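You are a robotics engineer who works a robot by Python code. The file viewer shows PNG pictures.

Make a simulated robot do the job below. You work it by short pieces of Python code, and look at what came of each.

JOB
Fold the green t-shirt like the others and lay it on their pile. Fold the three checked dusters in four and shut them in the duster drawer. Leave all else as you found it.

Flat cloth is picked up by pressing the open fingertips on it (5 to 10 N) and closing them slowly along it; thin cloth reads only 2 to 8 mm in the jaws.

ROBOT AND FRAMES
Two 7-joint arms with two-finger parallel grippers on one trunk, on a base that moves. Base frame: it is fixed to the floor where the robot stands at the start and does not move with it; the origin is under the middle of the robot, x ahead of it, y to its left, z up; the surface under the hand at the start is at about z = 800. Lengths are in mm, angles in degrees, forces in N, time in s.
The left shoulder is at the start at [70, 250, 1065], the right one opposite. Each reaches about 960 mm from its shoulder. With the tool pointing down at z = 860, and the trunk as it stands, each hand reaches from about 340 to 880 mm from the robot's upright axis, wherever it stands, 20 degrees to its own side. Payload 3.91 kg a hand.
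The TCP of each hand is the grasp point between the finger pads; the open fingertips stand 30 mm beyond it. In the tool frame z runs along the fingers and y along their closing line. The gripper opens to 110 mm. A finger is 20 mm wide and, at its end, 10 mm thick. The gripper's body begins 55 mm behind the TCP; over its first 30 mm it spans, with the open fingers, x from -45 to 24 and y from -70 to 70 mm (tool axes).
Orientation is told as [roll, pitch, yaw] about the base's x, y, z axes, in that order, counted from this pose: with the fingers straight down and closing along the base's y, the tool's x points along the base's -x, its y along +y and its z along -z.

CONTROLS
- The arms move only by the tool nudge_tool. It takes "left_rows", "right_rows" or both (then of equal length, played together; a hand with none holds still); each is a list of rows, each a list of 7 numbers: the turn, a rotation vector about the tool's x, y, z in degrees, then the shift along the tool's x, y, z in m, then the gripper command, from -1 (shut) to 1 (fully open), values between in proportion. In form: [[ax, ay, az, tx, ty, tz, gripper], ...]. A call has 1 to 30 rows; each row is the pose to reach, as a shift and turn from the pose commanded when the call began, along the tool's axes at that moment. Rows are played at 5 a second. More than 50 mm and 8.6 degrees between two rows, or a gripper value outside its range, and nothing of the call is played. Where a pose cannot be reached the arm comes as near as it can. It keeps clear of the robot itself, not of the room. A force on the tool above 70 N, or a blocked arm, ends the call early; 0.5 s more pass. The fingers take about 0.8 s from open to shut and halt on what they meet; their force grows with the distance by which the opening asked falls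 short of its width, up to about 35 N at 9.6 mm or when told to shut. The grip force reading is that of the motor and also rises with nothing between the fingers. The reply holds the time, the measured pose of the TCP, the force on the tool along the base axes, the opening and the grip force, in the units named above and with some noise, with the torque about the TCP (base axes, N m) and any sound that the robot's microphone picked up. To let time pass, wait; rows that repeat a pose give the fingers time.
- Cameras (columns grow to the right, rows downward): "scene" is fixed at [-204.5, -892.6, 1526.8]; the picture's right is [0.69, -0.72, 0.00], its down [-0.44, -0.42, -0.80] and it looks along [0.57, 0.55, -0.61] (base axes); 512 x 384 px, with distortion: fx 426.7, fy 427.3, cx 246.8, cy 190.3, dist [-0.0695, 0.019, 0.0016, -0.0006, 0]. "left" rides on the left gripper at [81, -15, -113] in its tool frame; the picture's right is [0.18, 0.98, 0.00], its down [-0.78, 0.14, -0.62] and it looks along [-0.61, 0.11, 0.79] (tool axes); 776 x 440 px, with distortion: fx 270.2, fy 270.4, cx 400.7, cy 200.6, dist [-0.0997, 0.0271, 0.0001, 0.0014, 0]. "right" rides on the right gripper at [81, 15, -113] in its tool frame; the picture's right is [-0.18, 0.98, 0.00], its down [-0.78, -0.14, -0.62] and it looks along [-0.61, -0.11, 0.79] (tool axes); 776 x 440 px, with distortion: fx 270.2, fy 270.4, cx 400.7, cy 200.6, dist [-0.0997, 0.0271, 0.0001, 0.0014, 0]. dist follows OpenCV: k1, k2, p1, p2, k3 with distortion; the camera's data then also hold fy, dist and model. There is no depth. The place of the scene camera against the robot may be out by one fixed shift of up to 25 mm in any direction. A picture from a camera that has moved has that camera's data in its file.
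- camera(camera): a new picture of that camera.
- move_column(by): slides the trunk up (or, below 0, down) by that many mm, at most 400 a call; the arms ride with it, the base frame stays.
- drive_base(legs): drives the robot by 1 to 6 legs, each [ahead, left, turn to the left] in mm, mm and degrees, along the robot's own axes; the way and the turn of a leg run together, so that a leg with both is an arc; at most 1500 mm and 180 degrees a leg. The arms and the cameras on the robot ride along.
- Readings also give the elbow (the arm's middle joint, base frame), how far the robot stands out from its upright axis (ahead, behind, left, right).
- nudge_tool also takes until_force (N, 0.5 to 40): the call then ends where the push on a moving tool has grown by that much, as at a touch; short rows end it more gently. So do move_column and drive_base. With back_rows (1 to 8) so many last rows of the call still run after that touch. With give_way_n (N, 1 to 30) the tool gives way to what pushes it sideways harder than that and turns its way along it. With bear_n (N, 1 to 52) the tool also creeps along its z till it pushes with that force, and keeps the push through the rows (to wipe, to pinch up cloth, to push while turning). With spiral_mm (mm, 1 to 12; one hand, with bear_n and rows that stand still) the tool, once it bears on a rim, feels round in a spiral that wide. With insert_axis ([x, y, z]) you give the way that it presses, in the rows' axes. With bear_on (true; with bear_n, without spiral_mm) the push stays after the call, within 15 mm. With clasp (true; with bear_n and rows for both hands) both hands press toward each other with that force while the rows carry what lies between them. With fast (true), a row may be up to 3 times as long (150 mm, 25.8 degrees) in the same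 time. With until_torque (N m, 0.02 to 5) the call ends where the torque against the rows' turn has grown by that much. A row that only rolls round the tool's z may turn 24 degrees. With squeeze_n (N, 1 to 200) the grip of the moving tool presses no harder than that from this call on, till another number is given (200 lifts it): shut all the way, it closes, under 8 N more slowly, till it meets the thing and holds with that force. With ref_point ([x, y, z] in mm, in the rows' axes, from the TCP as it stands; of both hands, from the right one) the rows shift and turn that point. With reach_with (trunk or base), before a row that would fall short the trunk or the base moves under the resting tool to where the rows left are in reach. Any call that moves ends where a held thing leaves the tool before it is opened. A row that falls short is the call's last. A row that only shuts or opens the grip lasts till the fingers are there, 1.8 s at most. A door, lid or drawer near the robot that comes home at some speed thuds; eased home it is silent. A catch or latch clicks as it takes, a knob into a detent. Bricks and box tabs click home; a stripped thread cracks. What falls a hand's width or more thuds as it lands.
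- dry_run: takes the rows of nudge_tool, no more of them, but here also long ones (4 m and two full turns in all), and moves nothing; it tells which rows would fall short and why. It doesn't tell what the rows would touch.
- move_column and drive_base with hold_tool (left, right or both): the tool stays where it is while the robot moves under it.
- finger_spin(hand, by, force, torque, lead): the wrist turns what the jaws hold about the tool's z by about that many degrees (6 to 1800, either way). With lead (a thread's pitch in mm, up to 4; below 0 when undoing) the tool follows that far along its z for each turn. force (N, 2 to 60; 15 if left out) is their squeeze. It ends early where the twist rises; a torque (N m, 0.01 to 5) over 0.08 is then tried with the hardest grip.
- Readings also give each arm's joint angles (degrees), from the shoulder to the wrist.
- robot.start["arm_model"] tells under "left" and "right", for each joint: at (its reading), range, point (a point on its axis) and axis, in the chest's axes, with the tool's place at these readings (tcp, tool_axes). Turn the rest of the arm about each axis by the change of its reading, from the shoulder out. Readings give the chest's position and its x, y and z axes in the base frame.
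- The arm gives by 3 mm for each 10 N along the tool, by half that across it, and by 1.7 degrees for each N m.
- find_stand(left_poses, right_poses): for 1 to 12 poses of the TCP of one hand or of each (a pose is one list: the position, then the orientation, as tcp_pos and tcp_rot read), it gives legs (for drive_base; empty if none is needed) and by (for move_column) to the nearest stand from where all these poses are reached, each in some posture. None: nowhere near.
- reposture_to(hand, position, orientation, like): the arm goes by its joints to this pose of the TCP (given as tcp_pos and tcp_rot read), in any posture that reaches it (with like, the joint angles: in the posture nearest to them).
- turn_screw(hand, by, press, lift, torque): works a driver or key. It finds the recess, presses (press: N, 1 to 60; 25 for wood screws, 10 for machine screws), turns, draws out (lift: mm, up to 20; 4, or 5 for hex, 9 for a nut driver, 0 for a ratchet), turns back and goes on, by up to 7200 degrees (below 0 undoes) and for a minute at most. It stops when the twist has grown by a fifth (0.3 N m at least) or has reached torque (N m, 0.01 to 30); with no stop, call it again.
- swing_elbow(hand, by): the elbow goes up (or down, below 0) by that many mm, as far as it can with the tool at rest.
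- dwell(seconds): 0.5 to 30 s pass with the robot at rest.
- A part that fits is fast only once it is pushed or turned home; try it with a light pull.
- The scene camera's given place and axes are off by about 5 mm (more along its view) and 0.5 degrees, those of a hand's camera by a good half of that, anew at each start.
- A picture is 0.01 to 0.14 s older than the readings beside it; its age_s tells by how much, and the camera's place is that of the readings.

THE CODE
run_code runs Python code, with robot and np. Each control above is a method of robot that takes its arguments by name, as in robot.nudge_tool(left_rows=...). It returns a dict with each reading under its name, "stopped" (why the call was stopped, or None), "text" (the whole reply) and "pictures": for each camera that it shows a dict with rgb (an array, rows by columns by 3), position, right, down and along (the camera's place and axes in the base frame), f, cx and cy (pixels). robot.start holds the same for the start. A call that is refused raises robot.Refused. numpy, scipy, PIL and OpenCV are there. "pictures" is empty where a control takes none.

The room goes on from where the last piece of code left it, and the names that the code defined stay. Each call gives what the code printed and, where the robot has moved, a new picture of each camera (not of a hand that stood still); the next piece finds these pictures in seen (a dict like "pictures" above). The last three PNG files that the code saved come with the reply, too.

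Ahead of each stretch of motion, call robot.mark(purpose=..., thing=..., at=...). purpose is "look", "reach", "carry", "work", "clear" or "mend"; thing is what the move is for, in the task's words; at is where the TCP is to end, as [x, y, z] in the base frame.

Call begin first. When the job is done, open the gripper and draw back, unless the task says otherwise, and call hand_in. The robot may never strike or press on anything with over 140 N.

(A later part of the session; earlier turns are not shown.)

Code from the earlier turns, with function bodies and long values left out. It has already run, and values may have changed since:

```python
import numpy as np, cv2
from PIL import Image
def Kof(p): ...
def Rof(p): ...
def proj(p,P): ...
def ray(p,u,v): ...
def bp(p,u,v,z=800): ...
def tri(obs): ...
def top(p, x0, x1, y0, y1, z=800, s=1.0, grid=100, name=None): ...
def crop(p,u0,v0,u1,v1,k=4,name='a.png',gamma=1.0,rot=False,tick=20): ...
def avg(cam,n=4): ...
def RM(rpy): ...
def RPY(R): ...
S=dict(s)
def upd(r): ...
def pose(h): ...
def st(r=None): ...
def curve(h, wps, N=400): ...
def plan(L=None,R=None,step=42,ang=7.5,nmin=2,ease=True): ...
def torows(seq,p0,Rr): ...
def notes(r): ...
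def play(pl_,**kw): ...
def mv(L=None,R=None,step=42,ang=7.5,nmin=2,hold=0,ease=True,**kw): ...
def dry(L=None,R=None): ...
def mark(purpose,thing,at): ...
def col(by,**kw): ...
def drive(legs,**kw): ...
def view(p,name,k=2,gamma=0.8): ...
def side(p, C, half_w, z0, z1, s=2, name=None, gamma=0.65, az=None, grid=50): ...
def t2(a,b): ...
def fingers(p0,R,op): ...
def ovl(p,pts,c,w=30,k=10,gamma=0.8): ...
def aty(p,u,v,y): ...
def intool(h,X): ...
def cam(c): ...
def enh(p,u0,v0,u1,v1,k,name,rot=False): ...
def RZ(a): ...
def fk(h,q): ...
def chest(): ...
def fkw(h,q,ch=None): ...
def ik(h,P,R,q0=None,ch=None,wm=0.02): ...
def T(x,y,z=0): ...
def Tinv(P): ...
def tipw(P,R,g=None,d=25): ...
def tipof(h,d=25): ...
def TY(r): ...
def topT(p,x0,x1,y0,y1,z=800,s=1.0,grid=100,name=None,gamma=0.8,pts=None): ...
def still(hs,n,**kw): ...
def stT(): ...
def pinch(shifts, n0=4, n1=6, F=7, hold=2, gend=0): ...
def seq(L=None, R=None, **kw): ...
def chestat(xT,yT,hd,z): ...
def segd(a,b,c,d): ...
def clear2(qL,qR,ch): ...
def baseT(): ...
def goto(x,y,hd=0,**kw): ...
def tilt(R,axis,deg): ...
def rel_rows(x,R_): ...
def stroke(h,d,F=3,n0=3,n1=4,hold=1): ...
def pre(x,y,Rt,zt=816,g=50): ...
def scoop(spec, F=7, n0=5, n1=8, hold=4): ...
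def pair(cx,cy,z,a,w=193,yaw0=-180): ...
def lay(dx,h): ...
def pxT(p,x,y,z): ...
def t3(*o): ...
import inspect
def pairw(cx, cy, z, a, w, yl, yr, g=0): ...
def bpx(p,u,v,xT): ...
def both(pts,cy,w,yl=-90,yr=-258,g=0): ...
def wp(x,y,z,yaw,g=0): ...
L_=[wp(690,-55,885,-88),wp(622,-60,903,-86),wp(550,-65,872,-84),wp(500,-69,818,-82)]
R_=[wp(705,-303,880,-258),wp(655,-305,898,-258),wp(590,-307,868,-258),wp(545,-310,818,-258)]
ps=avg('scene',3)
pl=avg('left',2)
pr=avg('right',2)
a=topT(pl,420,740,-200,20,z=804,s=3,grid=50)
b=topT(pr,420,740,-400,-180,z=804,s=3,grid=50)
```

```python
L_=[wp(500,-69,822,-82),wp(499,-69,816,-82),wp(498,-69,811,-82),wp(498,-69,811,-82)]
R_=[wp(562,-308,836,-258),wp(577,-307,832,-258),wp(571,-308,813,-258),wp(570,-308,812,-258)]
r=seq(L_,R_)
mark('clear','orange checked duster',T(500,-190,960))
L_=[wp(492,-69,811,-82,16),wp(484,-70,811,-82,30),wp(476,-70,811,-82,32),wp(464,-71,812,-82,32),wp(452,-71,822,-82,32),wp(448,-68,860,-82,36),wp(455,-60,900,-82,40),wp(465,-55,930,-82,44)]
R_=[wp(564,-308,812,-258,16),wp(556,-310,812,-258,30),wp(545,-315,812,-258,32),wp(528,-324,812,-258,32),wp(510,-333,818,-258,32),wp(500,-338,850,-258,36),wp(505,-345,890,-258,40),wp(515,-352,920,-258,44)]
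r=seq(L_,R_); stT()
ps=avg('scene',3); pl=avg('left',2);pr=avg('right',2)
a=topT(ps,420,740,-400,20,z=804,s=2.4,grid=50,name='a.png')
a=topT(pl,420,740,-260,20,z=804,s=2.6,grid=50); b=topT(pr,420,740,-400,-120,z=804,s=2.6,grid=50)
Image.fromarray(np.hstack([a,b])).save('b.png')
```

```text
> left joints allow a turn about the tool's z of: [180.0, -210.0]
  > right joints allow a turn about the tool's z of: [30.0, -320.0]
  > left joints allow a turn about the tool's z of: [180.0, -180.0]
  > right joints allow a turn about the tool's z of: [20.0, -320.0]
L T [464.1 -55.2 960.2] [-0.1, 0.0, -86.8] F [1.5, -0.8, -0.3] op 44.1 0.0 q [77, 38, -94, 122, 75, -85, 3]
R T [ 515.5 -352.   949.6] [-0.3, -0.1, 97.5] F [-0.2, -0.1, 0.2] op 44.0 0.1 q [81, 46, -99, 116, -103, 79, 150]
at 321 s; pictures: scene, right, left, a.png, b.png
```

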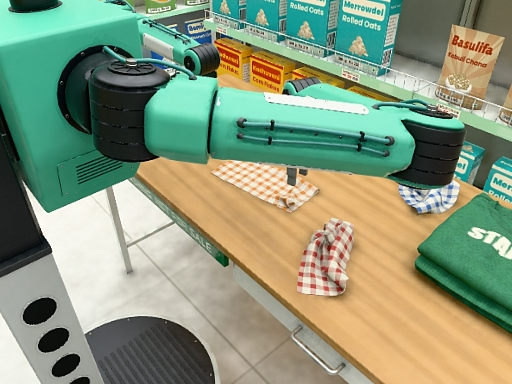

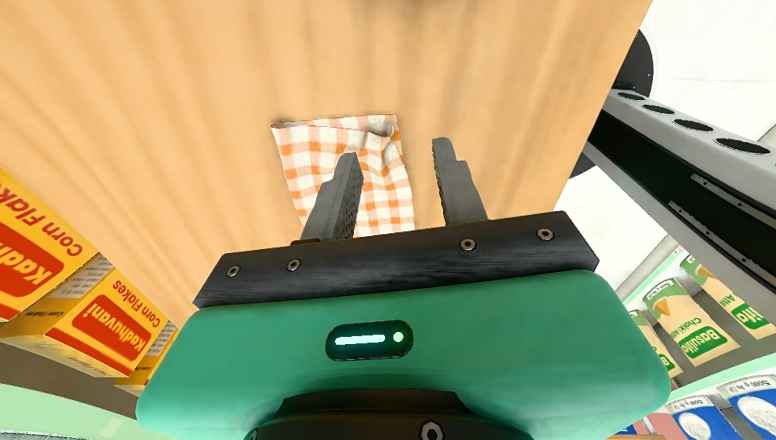

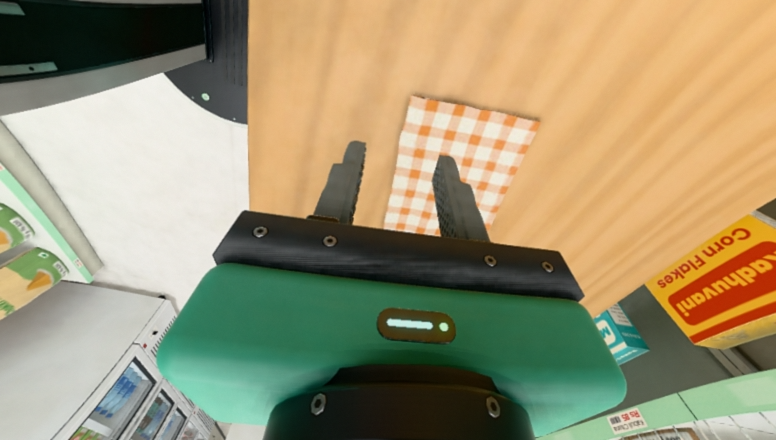

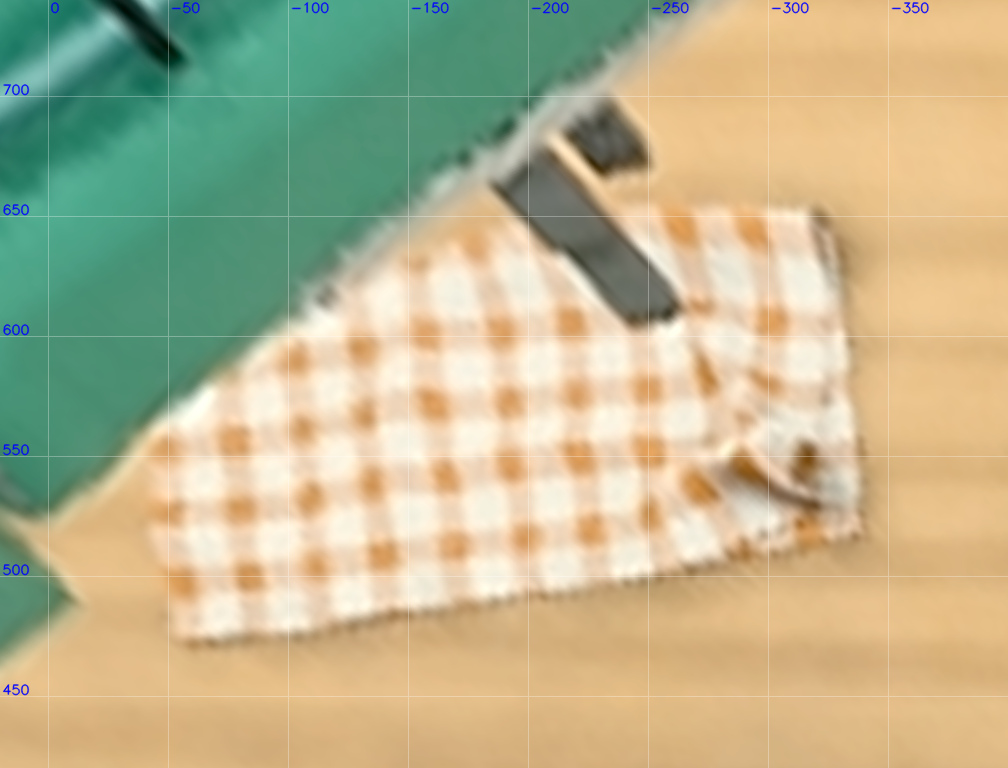

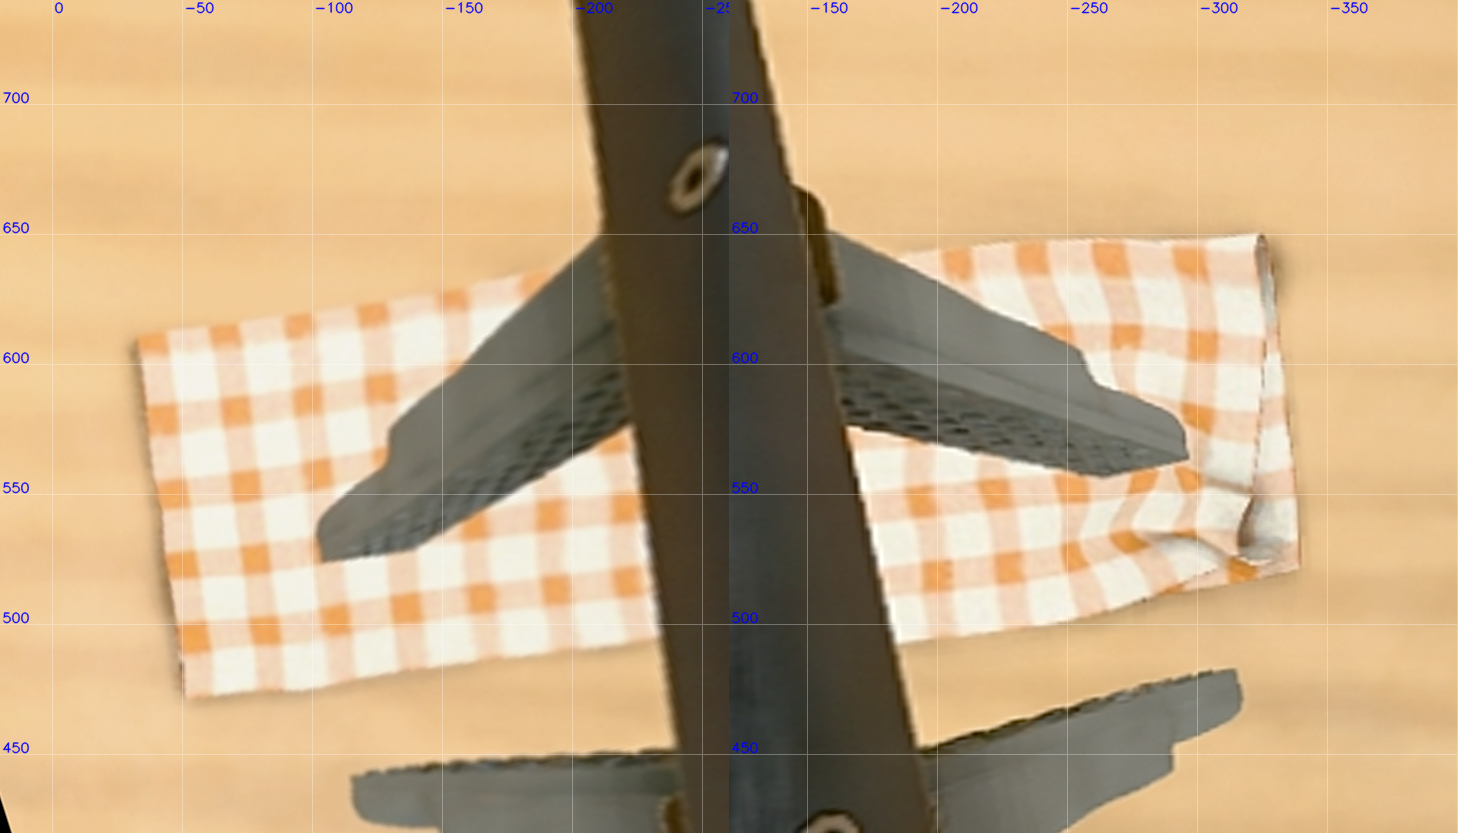

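```python
def dirT(a): return T(np.cos(np.radians(a)),np.sin(np.radians(a)),0)
def inl(a,lean,t=10):
    # hands in line along azimuth a (left near, right far), cameras outward; lean>0: hands lean to +y side
    u=dirT(a); n=dirT(a+90)
    RL=tilt(tilt(TY([0,0,a]),n,-t),-u,lean); RR=tilt(tilt(TY([0,0,a-180]),n,t),-u,lean)
    return RL,RR
a=7.5; u=dirT(a); n=dirT(a+90)
A=T(472,-50,0); B=T(610,-32,0)
gL=A+u*21-n*13; gR=B-u*16-n*13
print(Tinv(gL),Tinv(gR),np.linalg.norm(gL-gR))
RL,RR=inl(a,4)
Z=lambda z: np.array([0,0,z],float)
Lw=[tipw(gL+Z(900)-u*15,TY([0,0,-25]),42,30),tipw(gL+Z(850),RL,40,30),tipw(gL+Z(813),RL,40,30)]
Rw=[tipw(T(615,-170,910),tilt(TY([0,0,-205]),n,8),42,30),tipw(gR+Z(855)+u*5,RR,40,30),tipw(gR+Z(813),RR,40,30)]
dry(Lw,Rw)
RL2,RR2=inl(a,-20)
for (pl_,Rl),(pr_,Rr) in (((gL+Z(813),RL),(gR+Z(813),RR)),((gL-n*250+Z(813),RL2),(gR-n*250+Z(813),RR2))):
    wl=tipw(pl_,Rl,0,30); wr=tipw(pr_,Rr,0,30)
    q1=ik('left',wl[0],wl[1]); q2=ik('right',wr[0],wr[1],q0=[70,30,-90,100,-110,80,70]); print(q1,q2,clear2(q1[0],q2[0],None))
dry(Lw+[tipw(gL-n*125+Z(900),inl(a,0)[0],0,30),tipw(gL-n*250+Z(813),RL2,0,30)],Rw+[tipw(gR-n*125+Z(900),inl(a,0)[1],0,30),tipw(gR-n*250+Z(813),RR2,0,30)])
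```

```text
[494.52 -60.15   0.  ] [595.83 -46.98   0.  ] 102.1689981727018
every row is in reach
(array([ 53.,  37., -85., 114.,  46., -81.,  86.]), 0.0, 0.0, array([ 381.,  274., 1066.])) (array([  68.,   -8.,  -93.,   53., -101.,   86.,   56.]), 0.0, 0.0, array([ 425., -377., 1118.])) 128
(array([  67.,  -14., -101.,   66.,   62.,  -96.,   90.]), 0.0, 0.0, array([ 438.,  -69., 1111.])) (array([ 62.,  30., -81.,  74., -89.,  75.,  30.]), 0.0, 0.0, array([ 353., -634., 1099.])) 105
every row is in reach
at 321 s; pictures: scene
```

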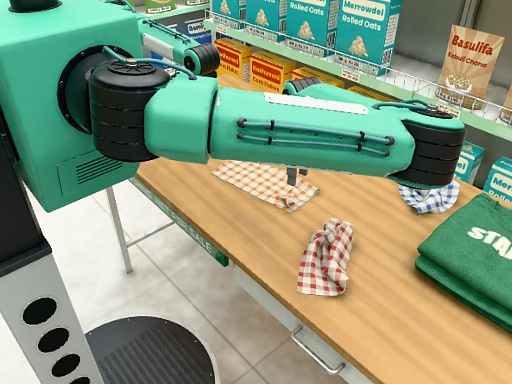

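```python
mark('reach','orange checked duster',(gL+gR)/2+Z(843))
r=mv(Lw,Rw); stT()
pl=avg('left',2);pr=avg('right',2)
a_=crop(pl,280,60,520,230,k=3,name=None,rot=True); b_=crop(pr,280,60,520,230,k=3,name=None)
Image.fromarray(np.hstack([a_,b_])).save('a.png')
print(Tinv(tipof('left',30)).round(1),Tinv(tipof('right',30)).round(1))
```

```text
> left joints allow a turn about the tool's z of: [290.0, -150.0]
  > right joints allow a turn about the tool's z of: [110.0, -220.0]
L T [487.9 -58.9 842. ] [-4.0, -10.2, 3.4] F [0.0, -0.9, 0.7] op 40.2 0.0 q [59, 37, -92, 115, 48, -78, 90]
R T [602.  -45.7 842.4] [4.2, -10.1, -178.0] F [-0.5, 0.4, 0.9] op 40.1 0.1 q [73, -8, -102, 54, -92, 81, 57]
[493.5 -60.2 812.5] [597.1 -48.5 812.9]
at 326 s; pictures: scene, right, left, a.png
```

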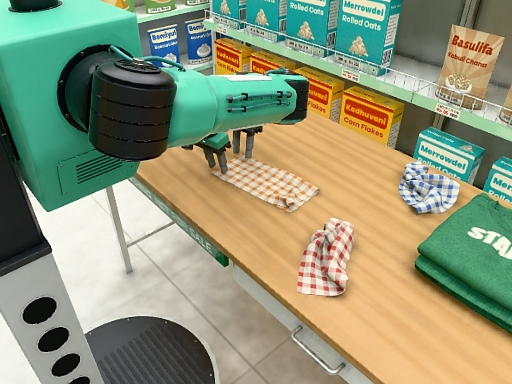

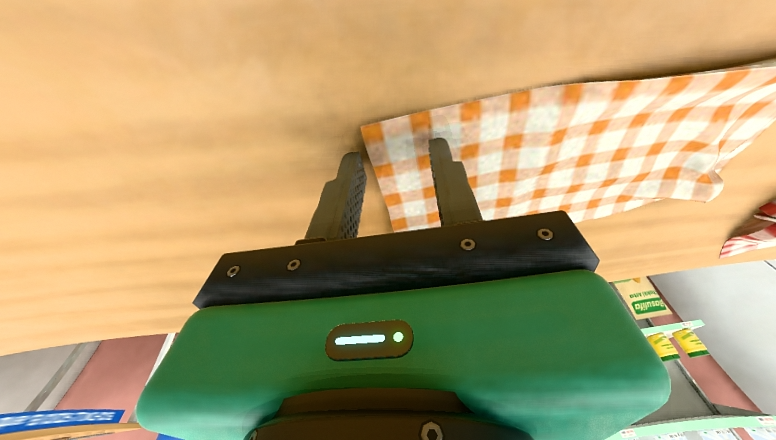

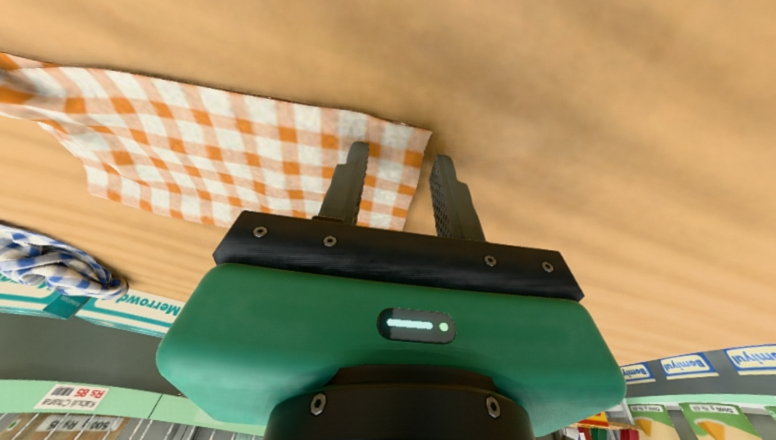

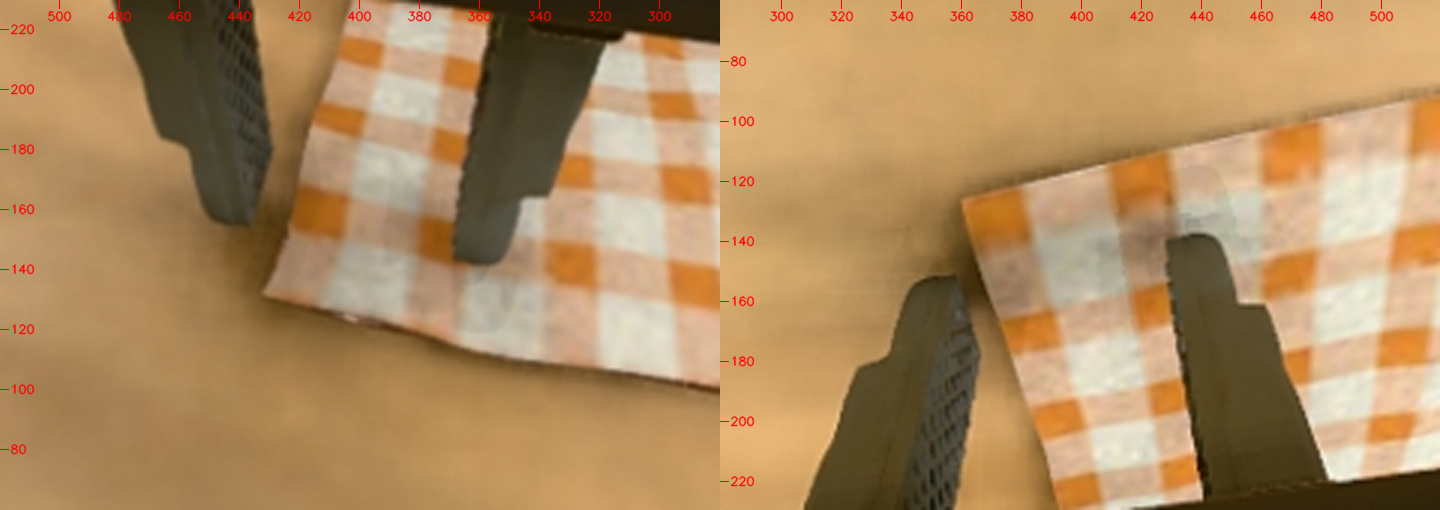

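```python
t0=S['t']
r=scoop({'left':(-u,3.0,-n*12),'right':(-u,3.0,-n*12)},F=7,n0=5,n1=7,hold=3); print('t',t0,S['t']); stT()
mark('work','orange checked duster',(gL+gR)/2-n*250+Z(843))
tL=tipof('left',30); tR=tipof('right',30); print(Tinv(tL).round(1),Tinv(tR).round(1))
RLm,RRm=inl(a,6)
r=mv([tipw(tL-n*12+Z(45),RLm,0,30)],[tipw(tR-n*12+Z(45),RRm,0,30)],step=25); print('t',S['t']); stT()
pl=cam('left');pr=cam('right'); ps=cam('scene')
a_=crop(pl,280,40,520,230,k=3,name=None,rot=True); b_=crop(pr,280,40,520,230,k=3,name=None)
Image.fromarray(np.hstack([a_,b_])).save('a.png')
crop(ps,190,120,330,220,k=8,name='b.png')
```

```text
> left joints allow a turn about the tool's z of: [300.0, -150.0]
  > right joints allow a turn about the tool's z of: [110.0, -220.0]
t 325.8 328.9
L T [492.  -61.5 832.8] [-17.7, -9.9, 5.8] F [1.8, 4.2, 8.4] op 2.3 30.9 q [54, 42, -89, 115, 46, -63, 88]
R T [599.1 -48.6 833.5] [17.4, -10.1, 179.8] F [-1.8, 5.1, 8.0] op 1.8 23.4 q [72, -16, -107, 44, -94, 89, 57]
[498.5 -69.6 804.6] [594.8 -58.  805.3]
  > left joints allow a turn about the tool's z of: [290.0, -150.0]
  > right joints allow a turn about the tool's z of: [110.0, -230.0]
  off left 4.0
t 330.0
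L T [495.2 -82.4 876.9] [-6.4, -10.0, 3.7] F [1.0, 0.1, 1.6] op 2.3 30.3 q [60, 35, -89, 116, 51, -80, 91]
R T [602.1 -67.6 877. ] [6.5, -10.0, -178.7] F [-2.1, 0.2, 0.1] op 1.8 23.1 q [76, -5, -102, 61, -92, 85, 60]
at 330 s; pictures: scene, right, left, a.png, b.png
```

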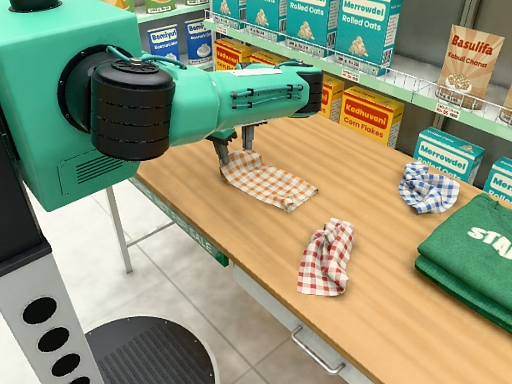

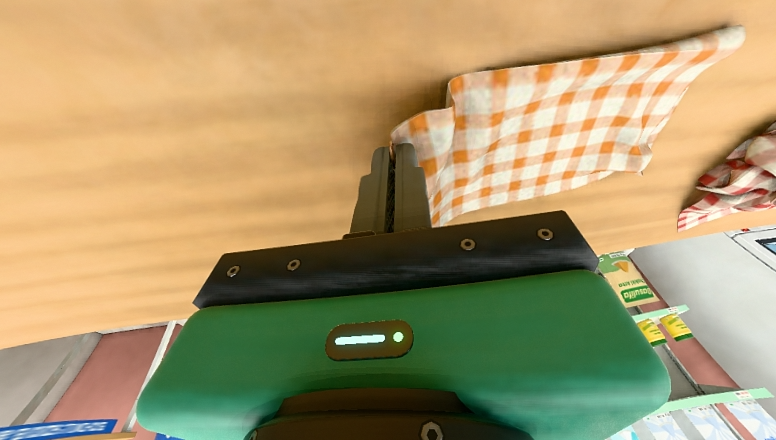

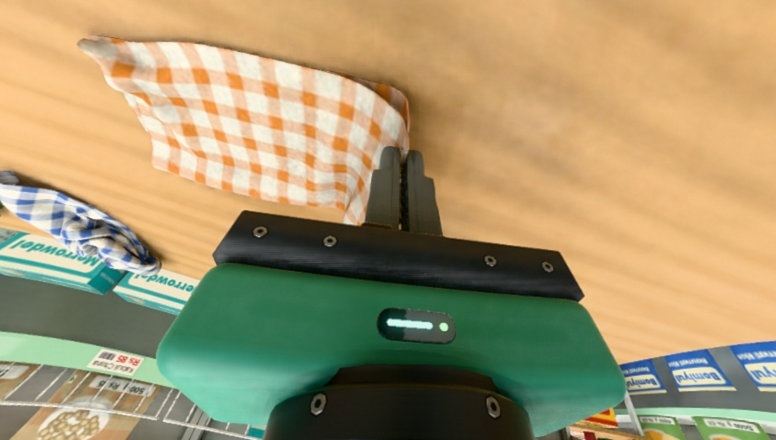

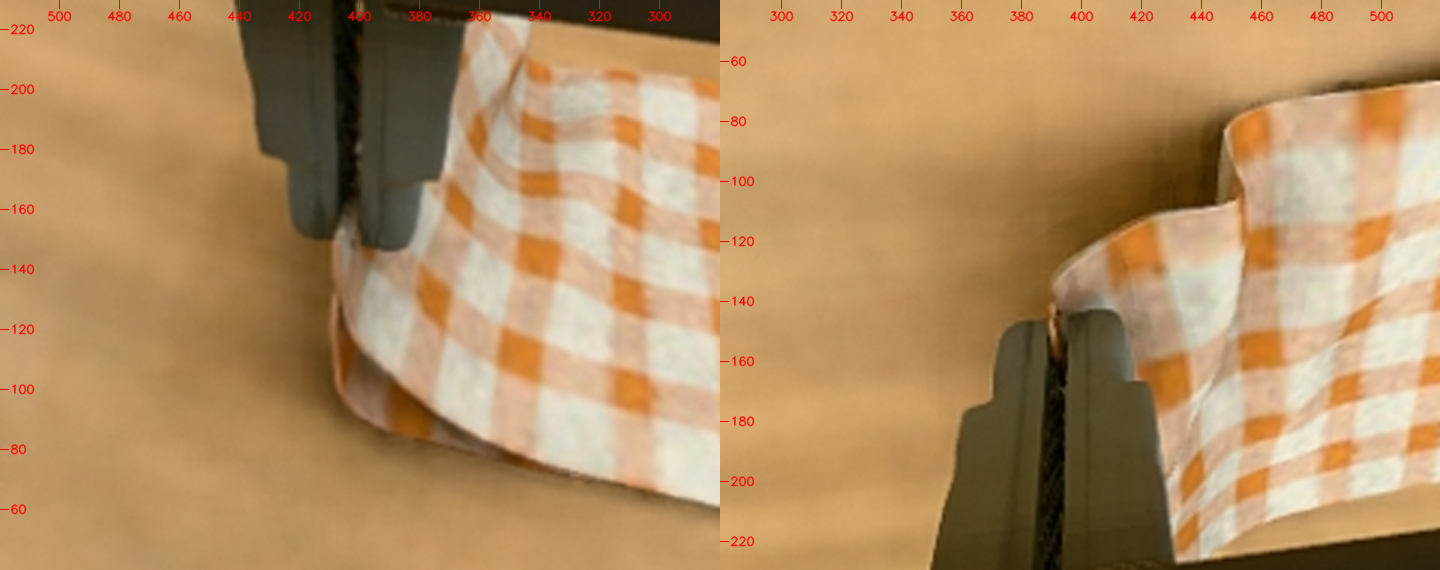

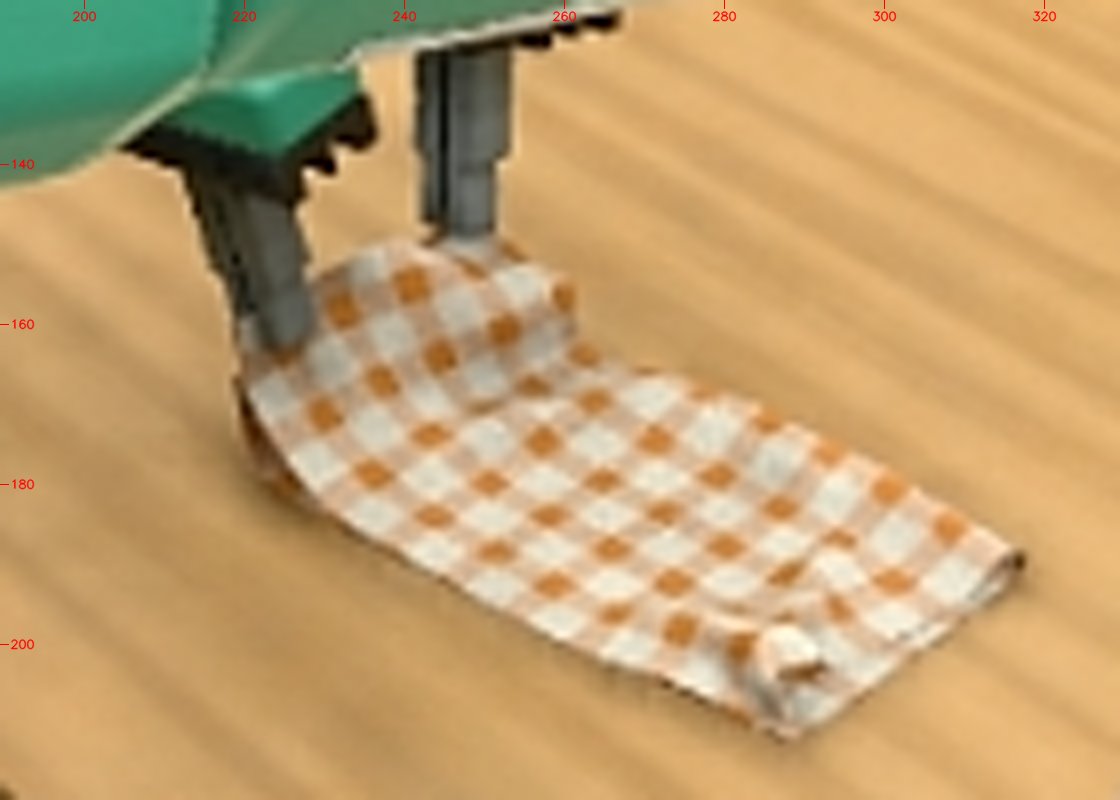

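```python
print(Tinv(bp(ps,288,212,802)).round(),Tinv(bp(ps,316.5,190,803)).round())
tL=tipof('left',30); tR=tipof('right',30)
eL=T(537,-314,0); eR=T(635,-301,0); sL=tL*[1,1,0]; sR=tR*[1,1,0]
def arcs(fs,zs,leans,t=10):
    L_=[];R_=[]
    for f,z,l in zip(fs,zs,leans):
        Rl,Rr=inl(a,l,t); L_.append(tipw(sL+(eL-sL)*f+Z(z),Rl,0,30)); R_.append(tipw(sR+(eR-sR)*f+Z(z),Rr,0,30))
    return L_,R_
L_,R_=arcs([0.2,0.45,0.75,1.0],[890,905,878,822],[2,-4,-10,-15])
r=mv(L_,R_,step=28); stT()
print(Tinv(tipof('left',30)).round(1),Tinv(tipof('right',30)).round(1))
ps=avg('scene',3); pl=avg('left',2);pr=avg('right',2)
topT(ps,440,720,-400,-120,z=806,s=3,grid=50,name='b.png')
a_=crop(pl,260,60,560,230,k=3,name=None,rot=True); b_=crop(pr,240,60,540,230,k=3,name=None)
Image.fromarray(np.hstack([a_,b_])).save('a.png')
```

```text
[ 517. -333.  802.] [ 645. -320.  803.]
  > left joints allow a turn about the tool's z of: [260.0, -100.0]
  > right joints allow a turn about the tool's z of: [140.0, -200.0]
L T [ 532.5 -322.9  847.3] [15.3, -9.4, -0.2] F [0.0, 0.8, -0.7] op 2.3 29.9 q [65, -11, -96, 69, 57, -96, 90]
R T [ 641.  -307.1  849.7] [-15.1, -9.1, -174.5] F [0.9, 0.1, 0.2] op 1.8 23.2 q [70, 30, -93, 76, -86, 72, 34]
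[ 536.6 -314.6  818.8] [ 635.1 -300.3  821.1]
at 334 s; pictures: scene, right, left, b.png, a.png
```

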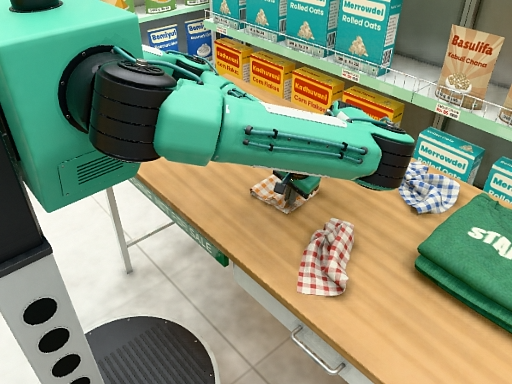

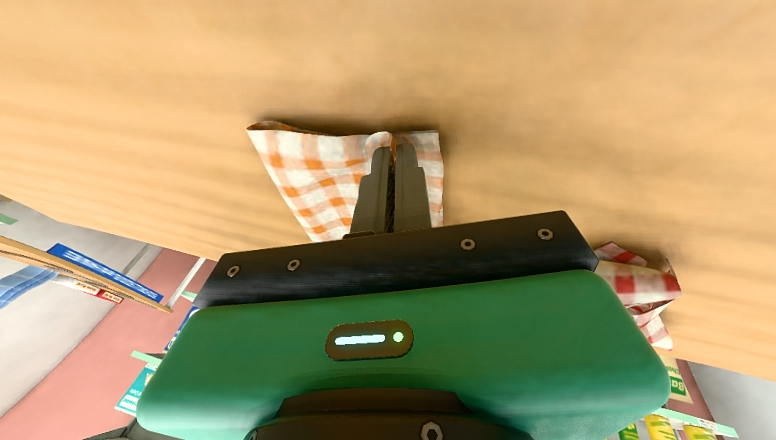

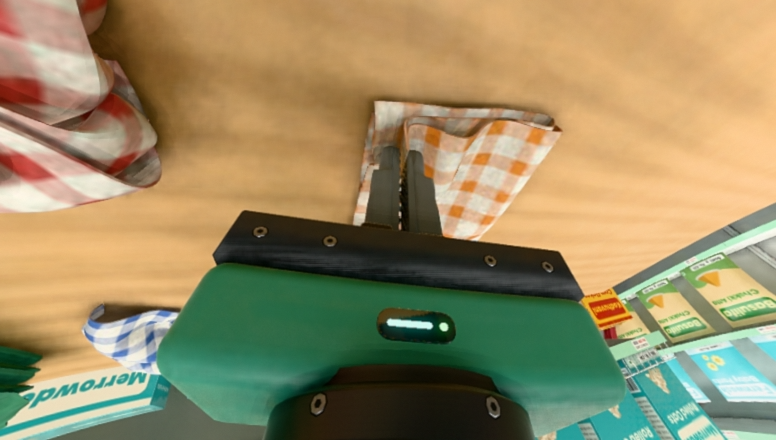

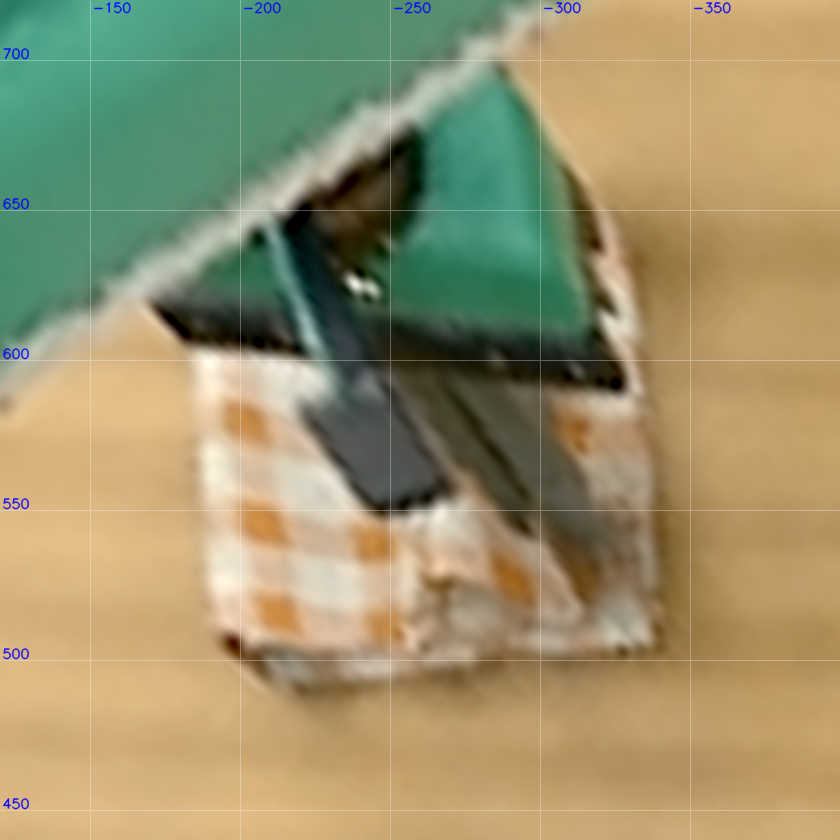

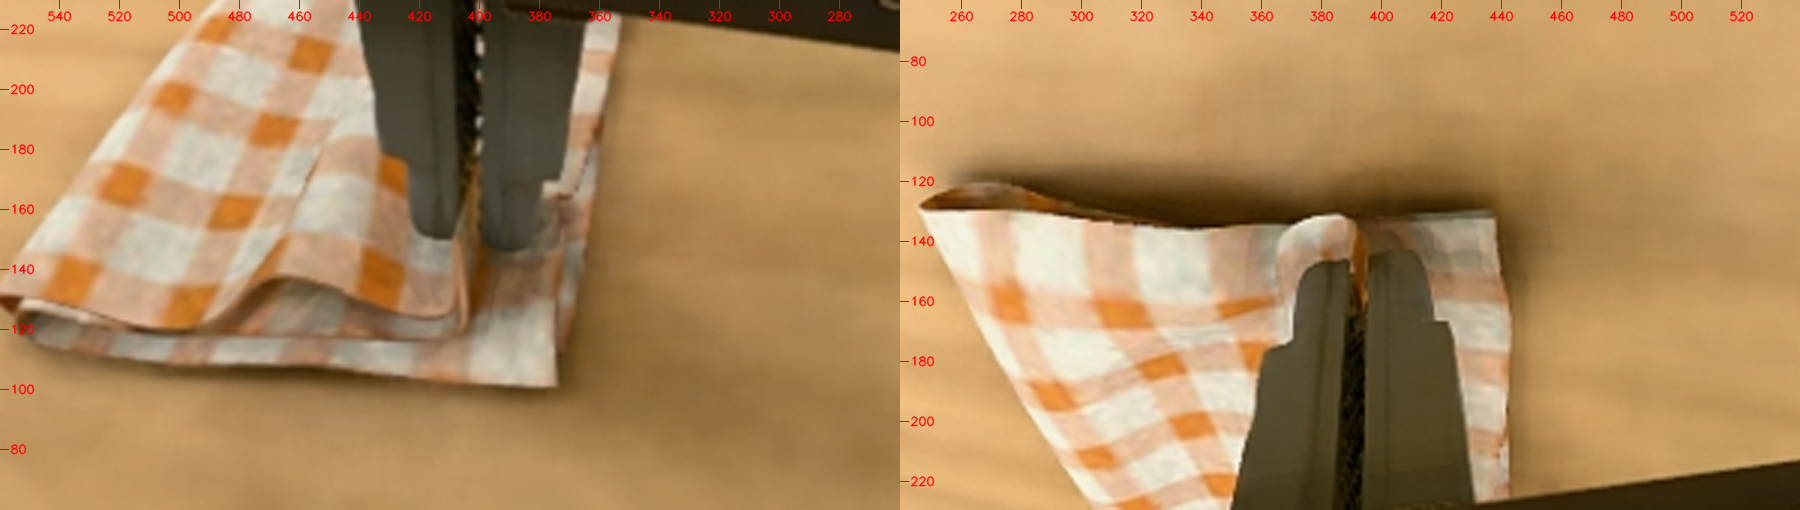

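```python
mark('clear','orange checked duster',T(580,-340,930))
tL=tipof('left',30)*[1,1,0]; tR=tipof('right',30)*[1,1,0]
rows=[(0,816,-12,0),(-6,815,-8,14),(-14,815,-4,28),(-22,815,0,30),(-33,815,0,30),(-44,817,0,30),(-50,835,0,32),(-50,870,0,36),(-45,900,0,40)]
L_=[tipw(tL+n*d+Z(z)-u*max(0,z-820)*0.2,inl(a,l)[0],g,30) for d,z,l,g in rows]
R_=[tipw(tR+n*d+Z(z)+u*max(0,z-820)*0.2,inl(a,l)[1],g,30) for d,z,l,g in rows]
r=seq(L_,R_); stT()
ps=avg('scene',3); pl=avg('left',2);pr=avg('right',2)
a_=topT(pl,440,720,-400,-120,z=808,s=2.6,grid=50); b_=topT(pr,440,720,-400,-120,z=808,s=2.6,grid=50)
Image.fromarray(np.hstack([a_,b_])).save('a.png')
crop(ps,220,240,400,384,k=6,name='b.png')
```

```text
> left joints allow a turn about the tool's z of: [270.0, -90.0]
  > right joints allow a turn about the tool's z of: [130.0, -210.0]
L T [ 520.4 -362.4  931.4] [0.3, -10.1, 3.0] F [-0.3, 0.4, 0.7] op 39.8 0.0 q [68, -8, -88, 81, 58, -93, 96]
R T [ 661.8 -344.6  930.4] [-0.2, -9.8, -177.5] F [0.7, -0.5, -0.1] op 40.6 0.0 q [80, 30, -96, 79, -90, 85, 42]
at 336 s; pictures: scene, right, left, a.png, b.png
```

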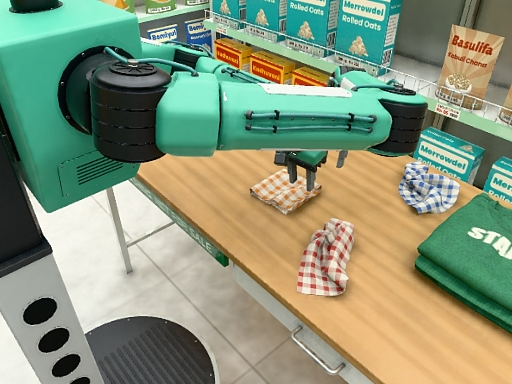

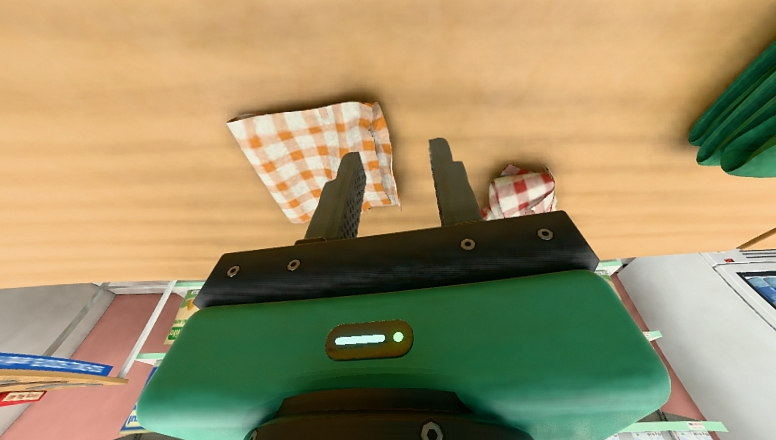

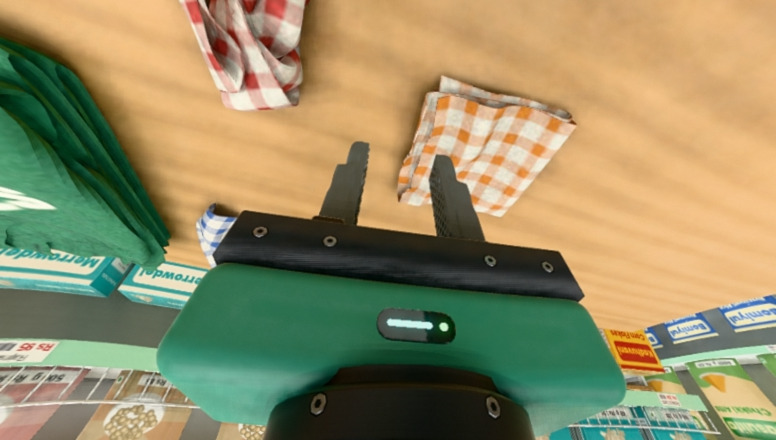

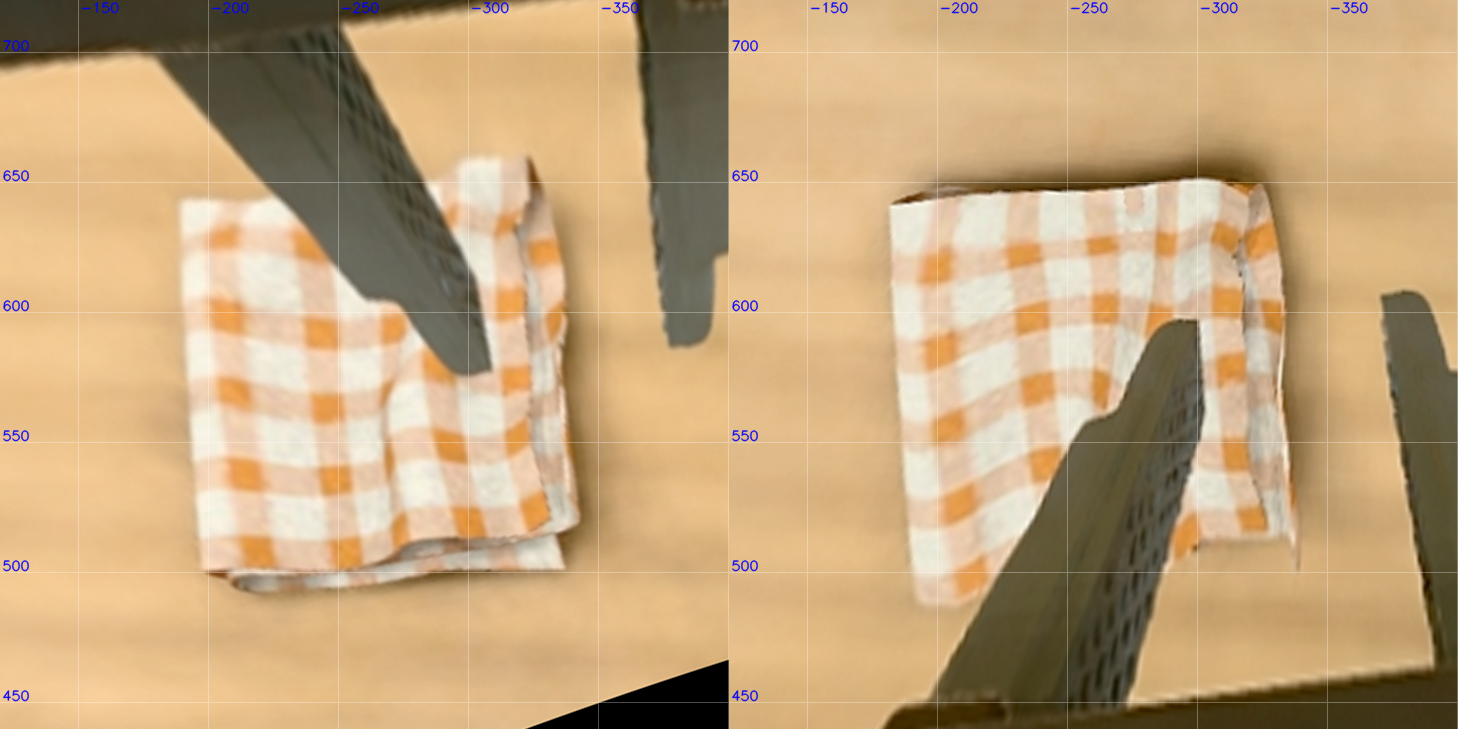

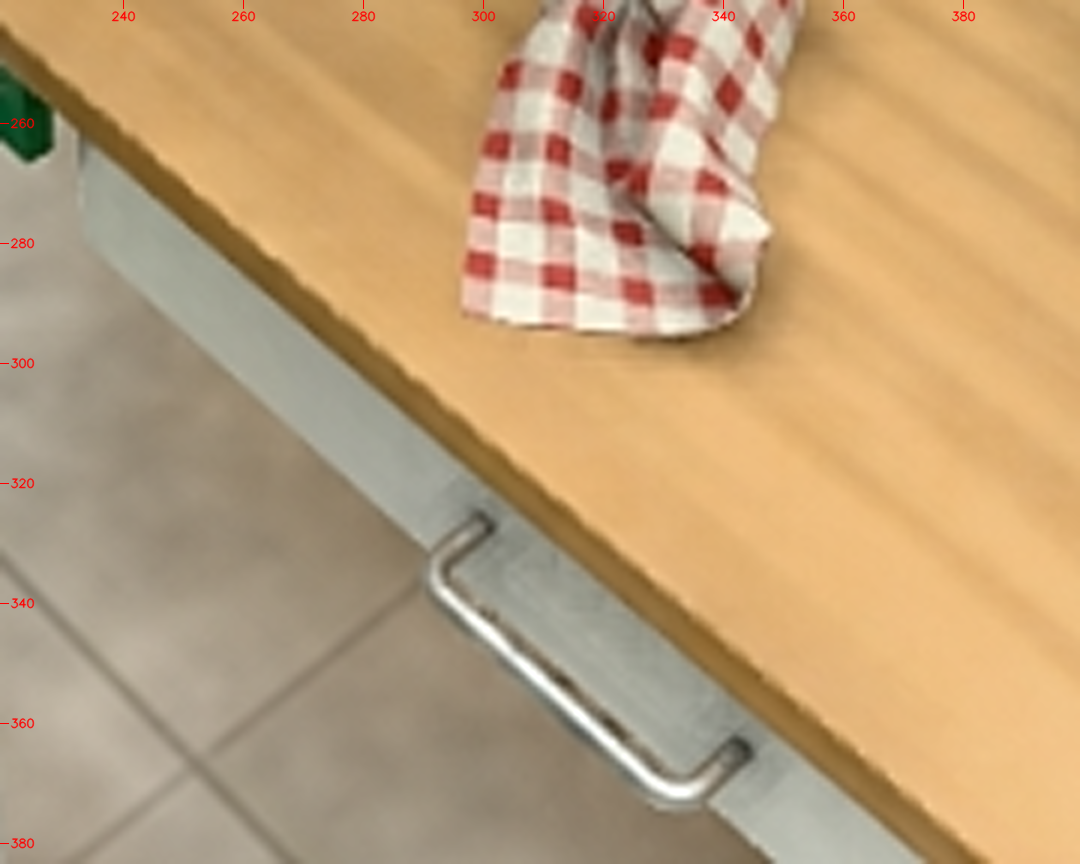

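```python
for x in (310,320,330,345,360):
    print(x,'mounts',bpx(ps,300,327,x).round(),bpx(ps,342.5,364,x).round(),'front lower',bpx(ps,234,280,x).round(),bpx(ps,291,332,x).round(),'upper seen',bpx(ps,233,263,x).round())
for z in (700,720,740): print(z,'bar',Tinv(bp(ps,312,354,z)).round(),Tinv(bp(ps,292,336,z)).round(),Tinv(bp(ps,333,372,z)).round(),'mounts',Tinv(bp(ps,300,327,z)).round(),Tinv(bp(ps,342.5,364,z)).round())
pics={k:v for k,v in globals().items() if isinstance(v,dict) and 'rgb' in v and 'position' in v}
for k,v in pics.items():
    print(k,Tinv(np.array(v['position'])).round(),pxT(v,290,-640,720).round())
```

```text
310 mounts [ 310. -576.  754.] [ 310. -691.  754.] front lower [ 310. -357.  713.] [ 310. -553.  711.] upper seen [ 310. -355.  772.]
320 mounts [ 320. -568.  736.] [ 320. -686.  737.] front lower [ 320. -344.  694.] [ 320. -545.  692.] upper seen [ 320. -342.  755.]
330 mounts [ 330. -561.  719.] [ 330. -681.  719.] front lower [ 330. -332.  676.] [ 330. -537.  674.] upper seen [ 330. -330.  738.]
345 mounts [ 345. -549.  692.] [ 345. -673.  693.] front lower [ 345. -313.  648.] [ 345. -525.  646.] upper seen [ 345. -311.  712.]
360 mounts [ 360. -538.  666.] [ 360. -666.  666.] front lower [ 360. -294.  620.] [ 360. -513.  618.] upper seen [ 360. -292.  686.]
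700 bar [ 310. -617.  700.] [ 310. -557.  700.] [ 312. -674.  700.] mounts [ 341. -553.  700.] [ 341. -675.  700.]
720 bar [ 300. -624.  720.] [ 299. -566.  720.] [ 301. -679.  720.] mounts [ 329. -561.  720.] [ 329. -681.  720.]
740 bar [ 289. -631.  740.] [ 289. -574.  740.] [ 291. -685.  740.] mounts [ 318. -570.  740.] [ 318. -687.  740.]
pl [ 423. -390. 1028.] [ -55056. -108753.]
ps [-129. -907. 1527.] [315. 362.]
pr [ 762. -345. 1027.] [548. 235.]
pr2 [ 648. -113. 1097.] [-165600.  345569.]
ps2 [-129. -907. 1527.] [315. 362.]
pr3 [ 655.  -11. 1072.] [-369076.  542552.]
ps3 [-129. -907. 1527.] [315. 362.]
plB [ 670.  301. 1371.] [377. 136.]
pl2 [833. 378. 993.] [742. 349.]
pl3 [ 626.   37. 1428.] [149.  40.]
pl4 [ 600.   73. 1410.] [176.  53.]
pl5 [ 562.   65. 1406.] [170.  64.]
pl6 [ 525.   48. 1402.] [120. 135.]
pl7 [ 511.   53. 1407.] [ 78. 192.]
pl8 [ 507.   45. 1412.] [ 82. 193.]
prD [ 696. -337. 1101.] [233. 227.]
plO [ 751. -602. 1171.] [ 47. -41.]
prO [ 780. -794. 1168.] [-34. -79.]
plO2 [ 276. -795. 1017.] [ 688. -220.]
prO2 [ 612. -874. 1024.] [301. 255.]
q [ 780. -794. 1168.] [-34. -79.]
at 336 s; pictures: none, as the robot has not moved
```

```python
ey=dirT(90); ex=dirT(0)
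def Rh(beta,yaw): return tilt(TY([0,0,yaw]),ey,-(90-beta))
print(Tinv(np.array(S['chest position'])), fkw('right',np.array(S['right_joint angles']),None)[2][1].round(), S['trunk travel left (down, up)'])
for yaw in (-90,-270):
  for beta in (10,25,40):
    q0=[60,30,-90,100,-90,60,-20 if yaw==-90 else 150]
    for x in (285,150,20):
        o=ik('right',T(x,-622,725),Rh(beta,yaw),q0=q0); q0=o[0]; print(yaw,beta,x,o[0],o[1],o[2],Tinv(o[3]).round())
```

```text
[  25.35 -170.38 1261.8 ] [  56. -425. 1262.] [-699.0, 241.0]
-90 10 285 [   0.   68.  -89.   96.  -85.  -80. -119.] 0.0 0.0 [  92. -782. 1092.]
-90 10 150 [ -18.   66.  -85.   93.  -93.  -92. -118.] 0.0 0.0 [  37. -776. 1087.]
-90 10 20 [ -38.   59.  -75.   83. -103. -100. -114.] 0.0 0.0 [ -41. -751. 1081.]
-90 25 285 [ -54.   32.    5.  105. -132.  -13. -106.] 0.0 0.0 [-169. -634. 1046.]
-90 25 150 [ -66.   23.   11.  101. -164.  -28.  -80.] 5.9 1.4 [-236. -578. 1095.]
-90 25 20 [ -66.   22.    4.   80. -164.  -61.  -81.] 34.2 11.4 [-239. -569. 1093.]
-90 40 285 [ -52.   24.   15.  112. -137.   14. -105.] 0.0 0.0 [-183. -589. 1026.]
-90 40 150 [ -55.   -6.   39.  111.  -92.   39. -171.] 0.0 0.0 [-228. -391. 1021.]
-90 40 20 [ -62.  -12.   47.  110.  -90.   48. -172.] 10.9 10.6 [-252. -349. 1067.]
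-270 10 285 [ -0.  68. -89.  96. -85. -80.  61.] 0.0 0.0 [  92. -782. 1092.]
-270 10 150 [-18.  66. -85.  93. -93. -92.  62.] 0.0 0.0 [  37. -776. 1087.]
-270 10 20 [ -37.   59.  -75.   83. -103. -100.   66.] 0.0 0.0 [ -40. -751. 1081.]
-270 25 285 [  11.   74. -100.  105.  -73.  -69.   56.] 0.0 0.0 [ 113. -797. 1132.]
-270 25 150 [  -5.   72. -101.  103.  -82.  -83.   59.] 0.0 0.0 [  75. -793. 1120.]
-270 25 20 [-24.  66. -95.  94. -90. -94.  62.] 0.0 0.0 [  15. -776. 1098.]
-270 40 285 [ -52.   24.   16.  112. -135.   15.   73.] 0.0 0.0 [-185. -585. 1023.]
-270 40 150 [-54.  -7.  40. 111. -93.  40.   9.] 0.0 0.0 [-224. -384. 1017.]
-270 40 20 [-57. -16.  53. 103. -79.  56. -12.] 0.0 0.0 [-230. -324. 1042.]
at 336 s; pictures: none, as the robot has not moved
```

```python
for bx,by in ((-130,-190),(-200,-200)):
  ch=chestat(bx,by,0,1262) if len(inspect.signature(chestat).parameters)>=4 else None
  print('base',bx,by)
  for beta in (25,45,55):
    q0=[40,60,-100,105,-80,20,0]
    for x in (285,150,20):
        o=ik('right',T(x,-622,735),Rh(beta,-180 if False else -270),q0=q0,ch=ch); q0=o[0]; print(beta,x,o[0],o[1],o[2],Tinv(o[3]).round())
  for P in ((180,-450,720),(180,-620,720),(180,-800,720),(180,-450,950)):
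    o=ik('right',T(*P),TY([0,0,-180]),q0=[60,50,-100,105,-90,60,50],ch=ch); print('down',P,o[0],o[1],o[2],Tinv(o[3]).round())
```

```text
base -130 -190
25 285 [ 18.  69. -86. 102. -61. -52.  46.] 0.0 0.0 [ -10. -807. 1113.]
25 150 [  6.  73. -91. 108. -72. -66.  52.] 0.0 0.0 [ -47. -816. 1130.]
25 20 [ -8.  72. -95. 107. -82. -80.  55.] 0.0 0.0 [ -81. -814. 1124.]
45 285 [ 32.  74. -94. 109. -28. -39.  24.] 0.0 0.0 [   8. -817. 1150.]
45 150 [ 18.  79. -98. 116. -48. -50.  38.] 0.0 0.0 [ -34. -828. 1173.]
45 20 [   3.   80. -102.  117.  -65.  -63.   48.] 0.0 0.0 [ -60. -829. 1172.]
55 285 [  42.   74. -101.  110.   -7.  -35.    9.] 0.0 0.0 [  23. -818. 1165.]
55 150 [  26.   81. -102.  119.  -31.  -43.   26.] 0.0 0.0 [ -28. -831. 1189.]
55 20 [   9.   83. -105.  121.  -53.  -54.   41.] 0.0 0.0 [ -53. -833. 1193.]
down (180, -450, 720) [  44.   57. -102.  119. -141.   63.   78.] 0.0 0.0 [ 101. -763. 1092.]
down (180, -620, 720) [  45.   76. -102.  112. -131.   46.   55.] 0.0 0.0 [  20. -821. 1177.]
down (180, -800, 720) [  46.   84. -104.   93. -101.   34.   15.] 0.0 0.0 [ -20. -835. 1220.]
down (180, -450, 950) [  72.   68. -100.  144. -114.   80.   78.] 3.6 1.2 [  98. -803. 1209.]
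base -200 -200
25 285 [ 21.  65. -81.  98. -55. -45.  41.] 0.0 0.0 [ -58. -803. 1090.]
25 150 [ 10.  71. -86. 107. -66. -58.  47.] 0.0 0.0 [-103. -820. 1117.]
25 20 [ -2.  73. -91. 109. -76. -72.  52.] 0.0 0.0 [-136. -824. 1125.]
45 285 [ 39.  68. -95. 103. -18. -36.  16.] 0.0 0.0 [ -25. -813. 1134.]
45 150 [ 26.  76. -97. 114. -37. -45.  30.] 0.0 0.0 [ -82. -833. 1159.]
45 20 [  12.   79. -101.  118.  -56.  -57.   41.] 0.0 0.0 [-114. -838. 1170.]
55 285 [  51.   68. -104.  103.    4.  -34.    2.] 0.0 0.0 [  -3. -812. 1153.]
55 150 [  35.   77. -102.  116.  -18.  -40.   17.] 0.0 0.0 [ -70. -835. 1173.]
55 20 [  19.   82. -104.  121.  -41.  -49.   32.] 0.0 0.0 [-109. -842. 1188.]
down (180, -450, 720) [  51.   52. -102.  111. -132.   62.   73.] 0.0 0.0 [  71. -752. 1095.]
down (180, -620, 720) [  51.   69. -102.  105. -122.   49.   50.] 0.0 0.0 [ -10. -817. 1160.]
down (180, -800, 720) [  50.   78. -101.   87.  -98.   40.   14.] 0.0 0.0 [ -53. -836. 1195.]
down (180, -450, 950) [  74.   63.  -96.  135. -110.   81.   74.] 0.0 0.0 [  63. -796. 1206.]
at 336 s; pictures: none, as the robot has not moved
```

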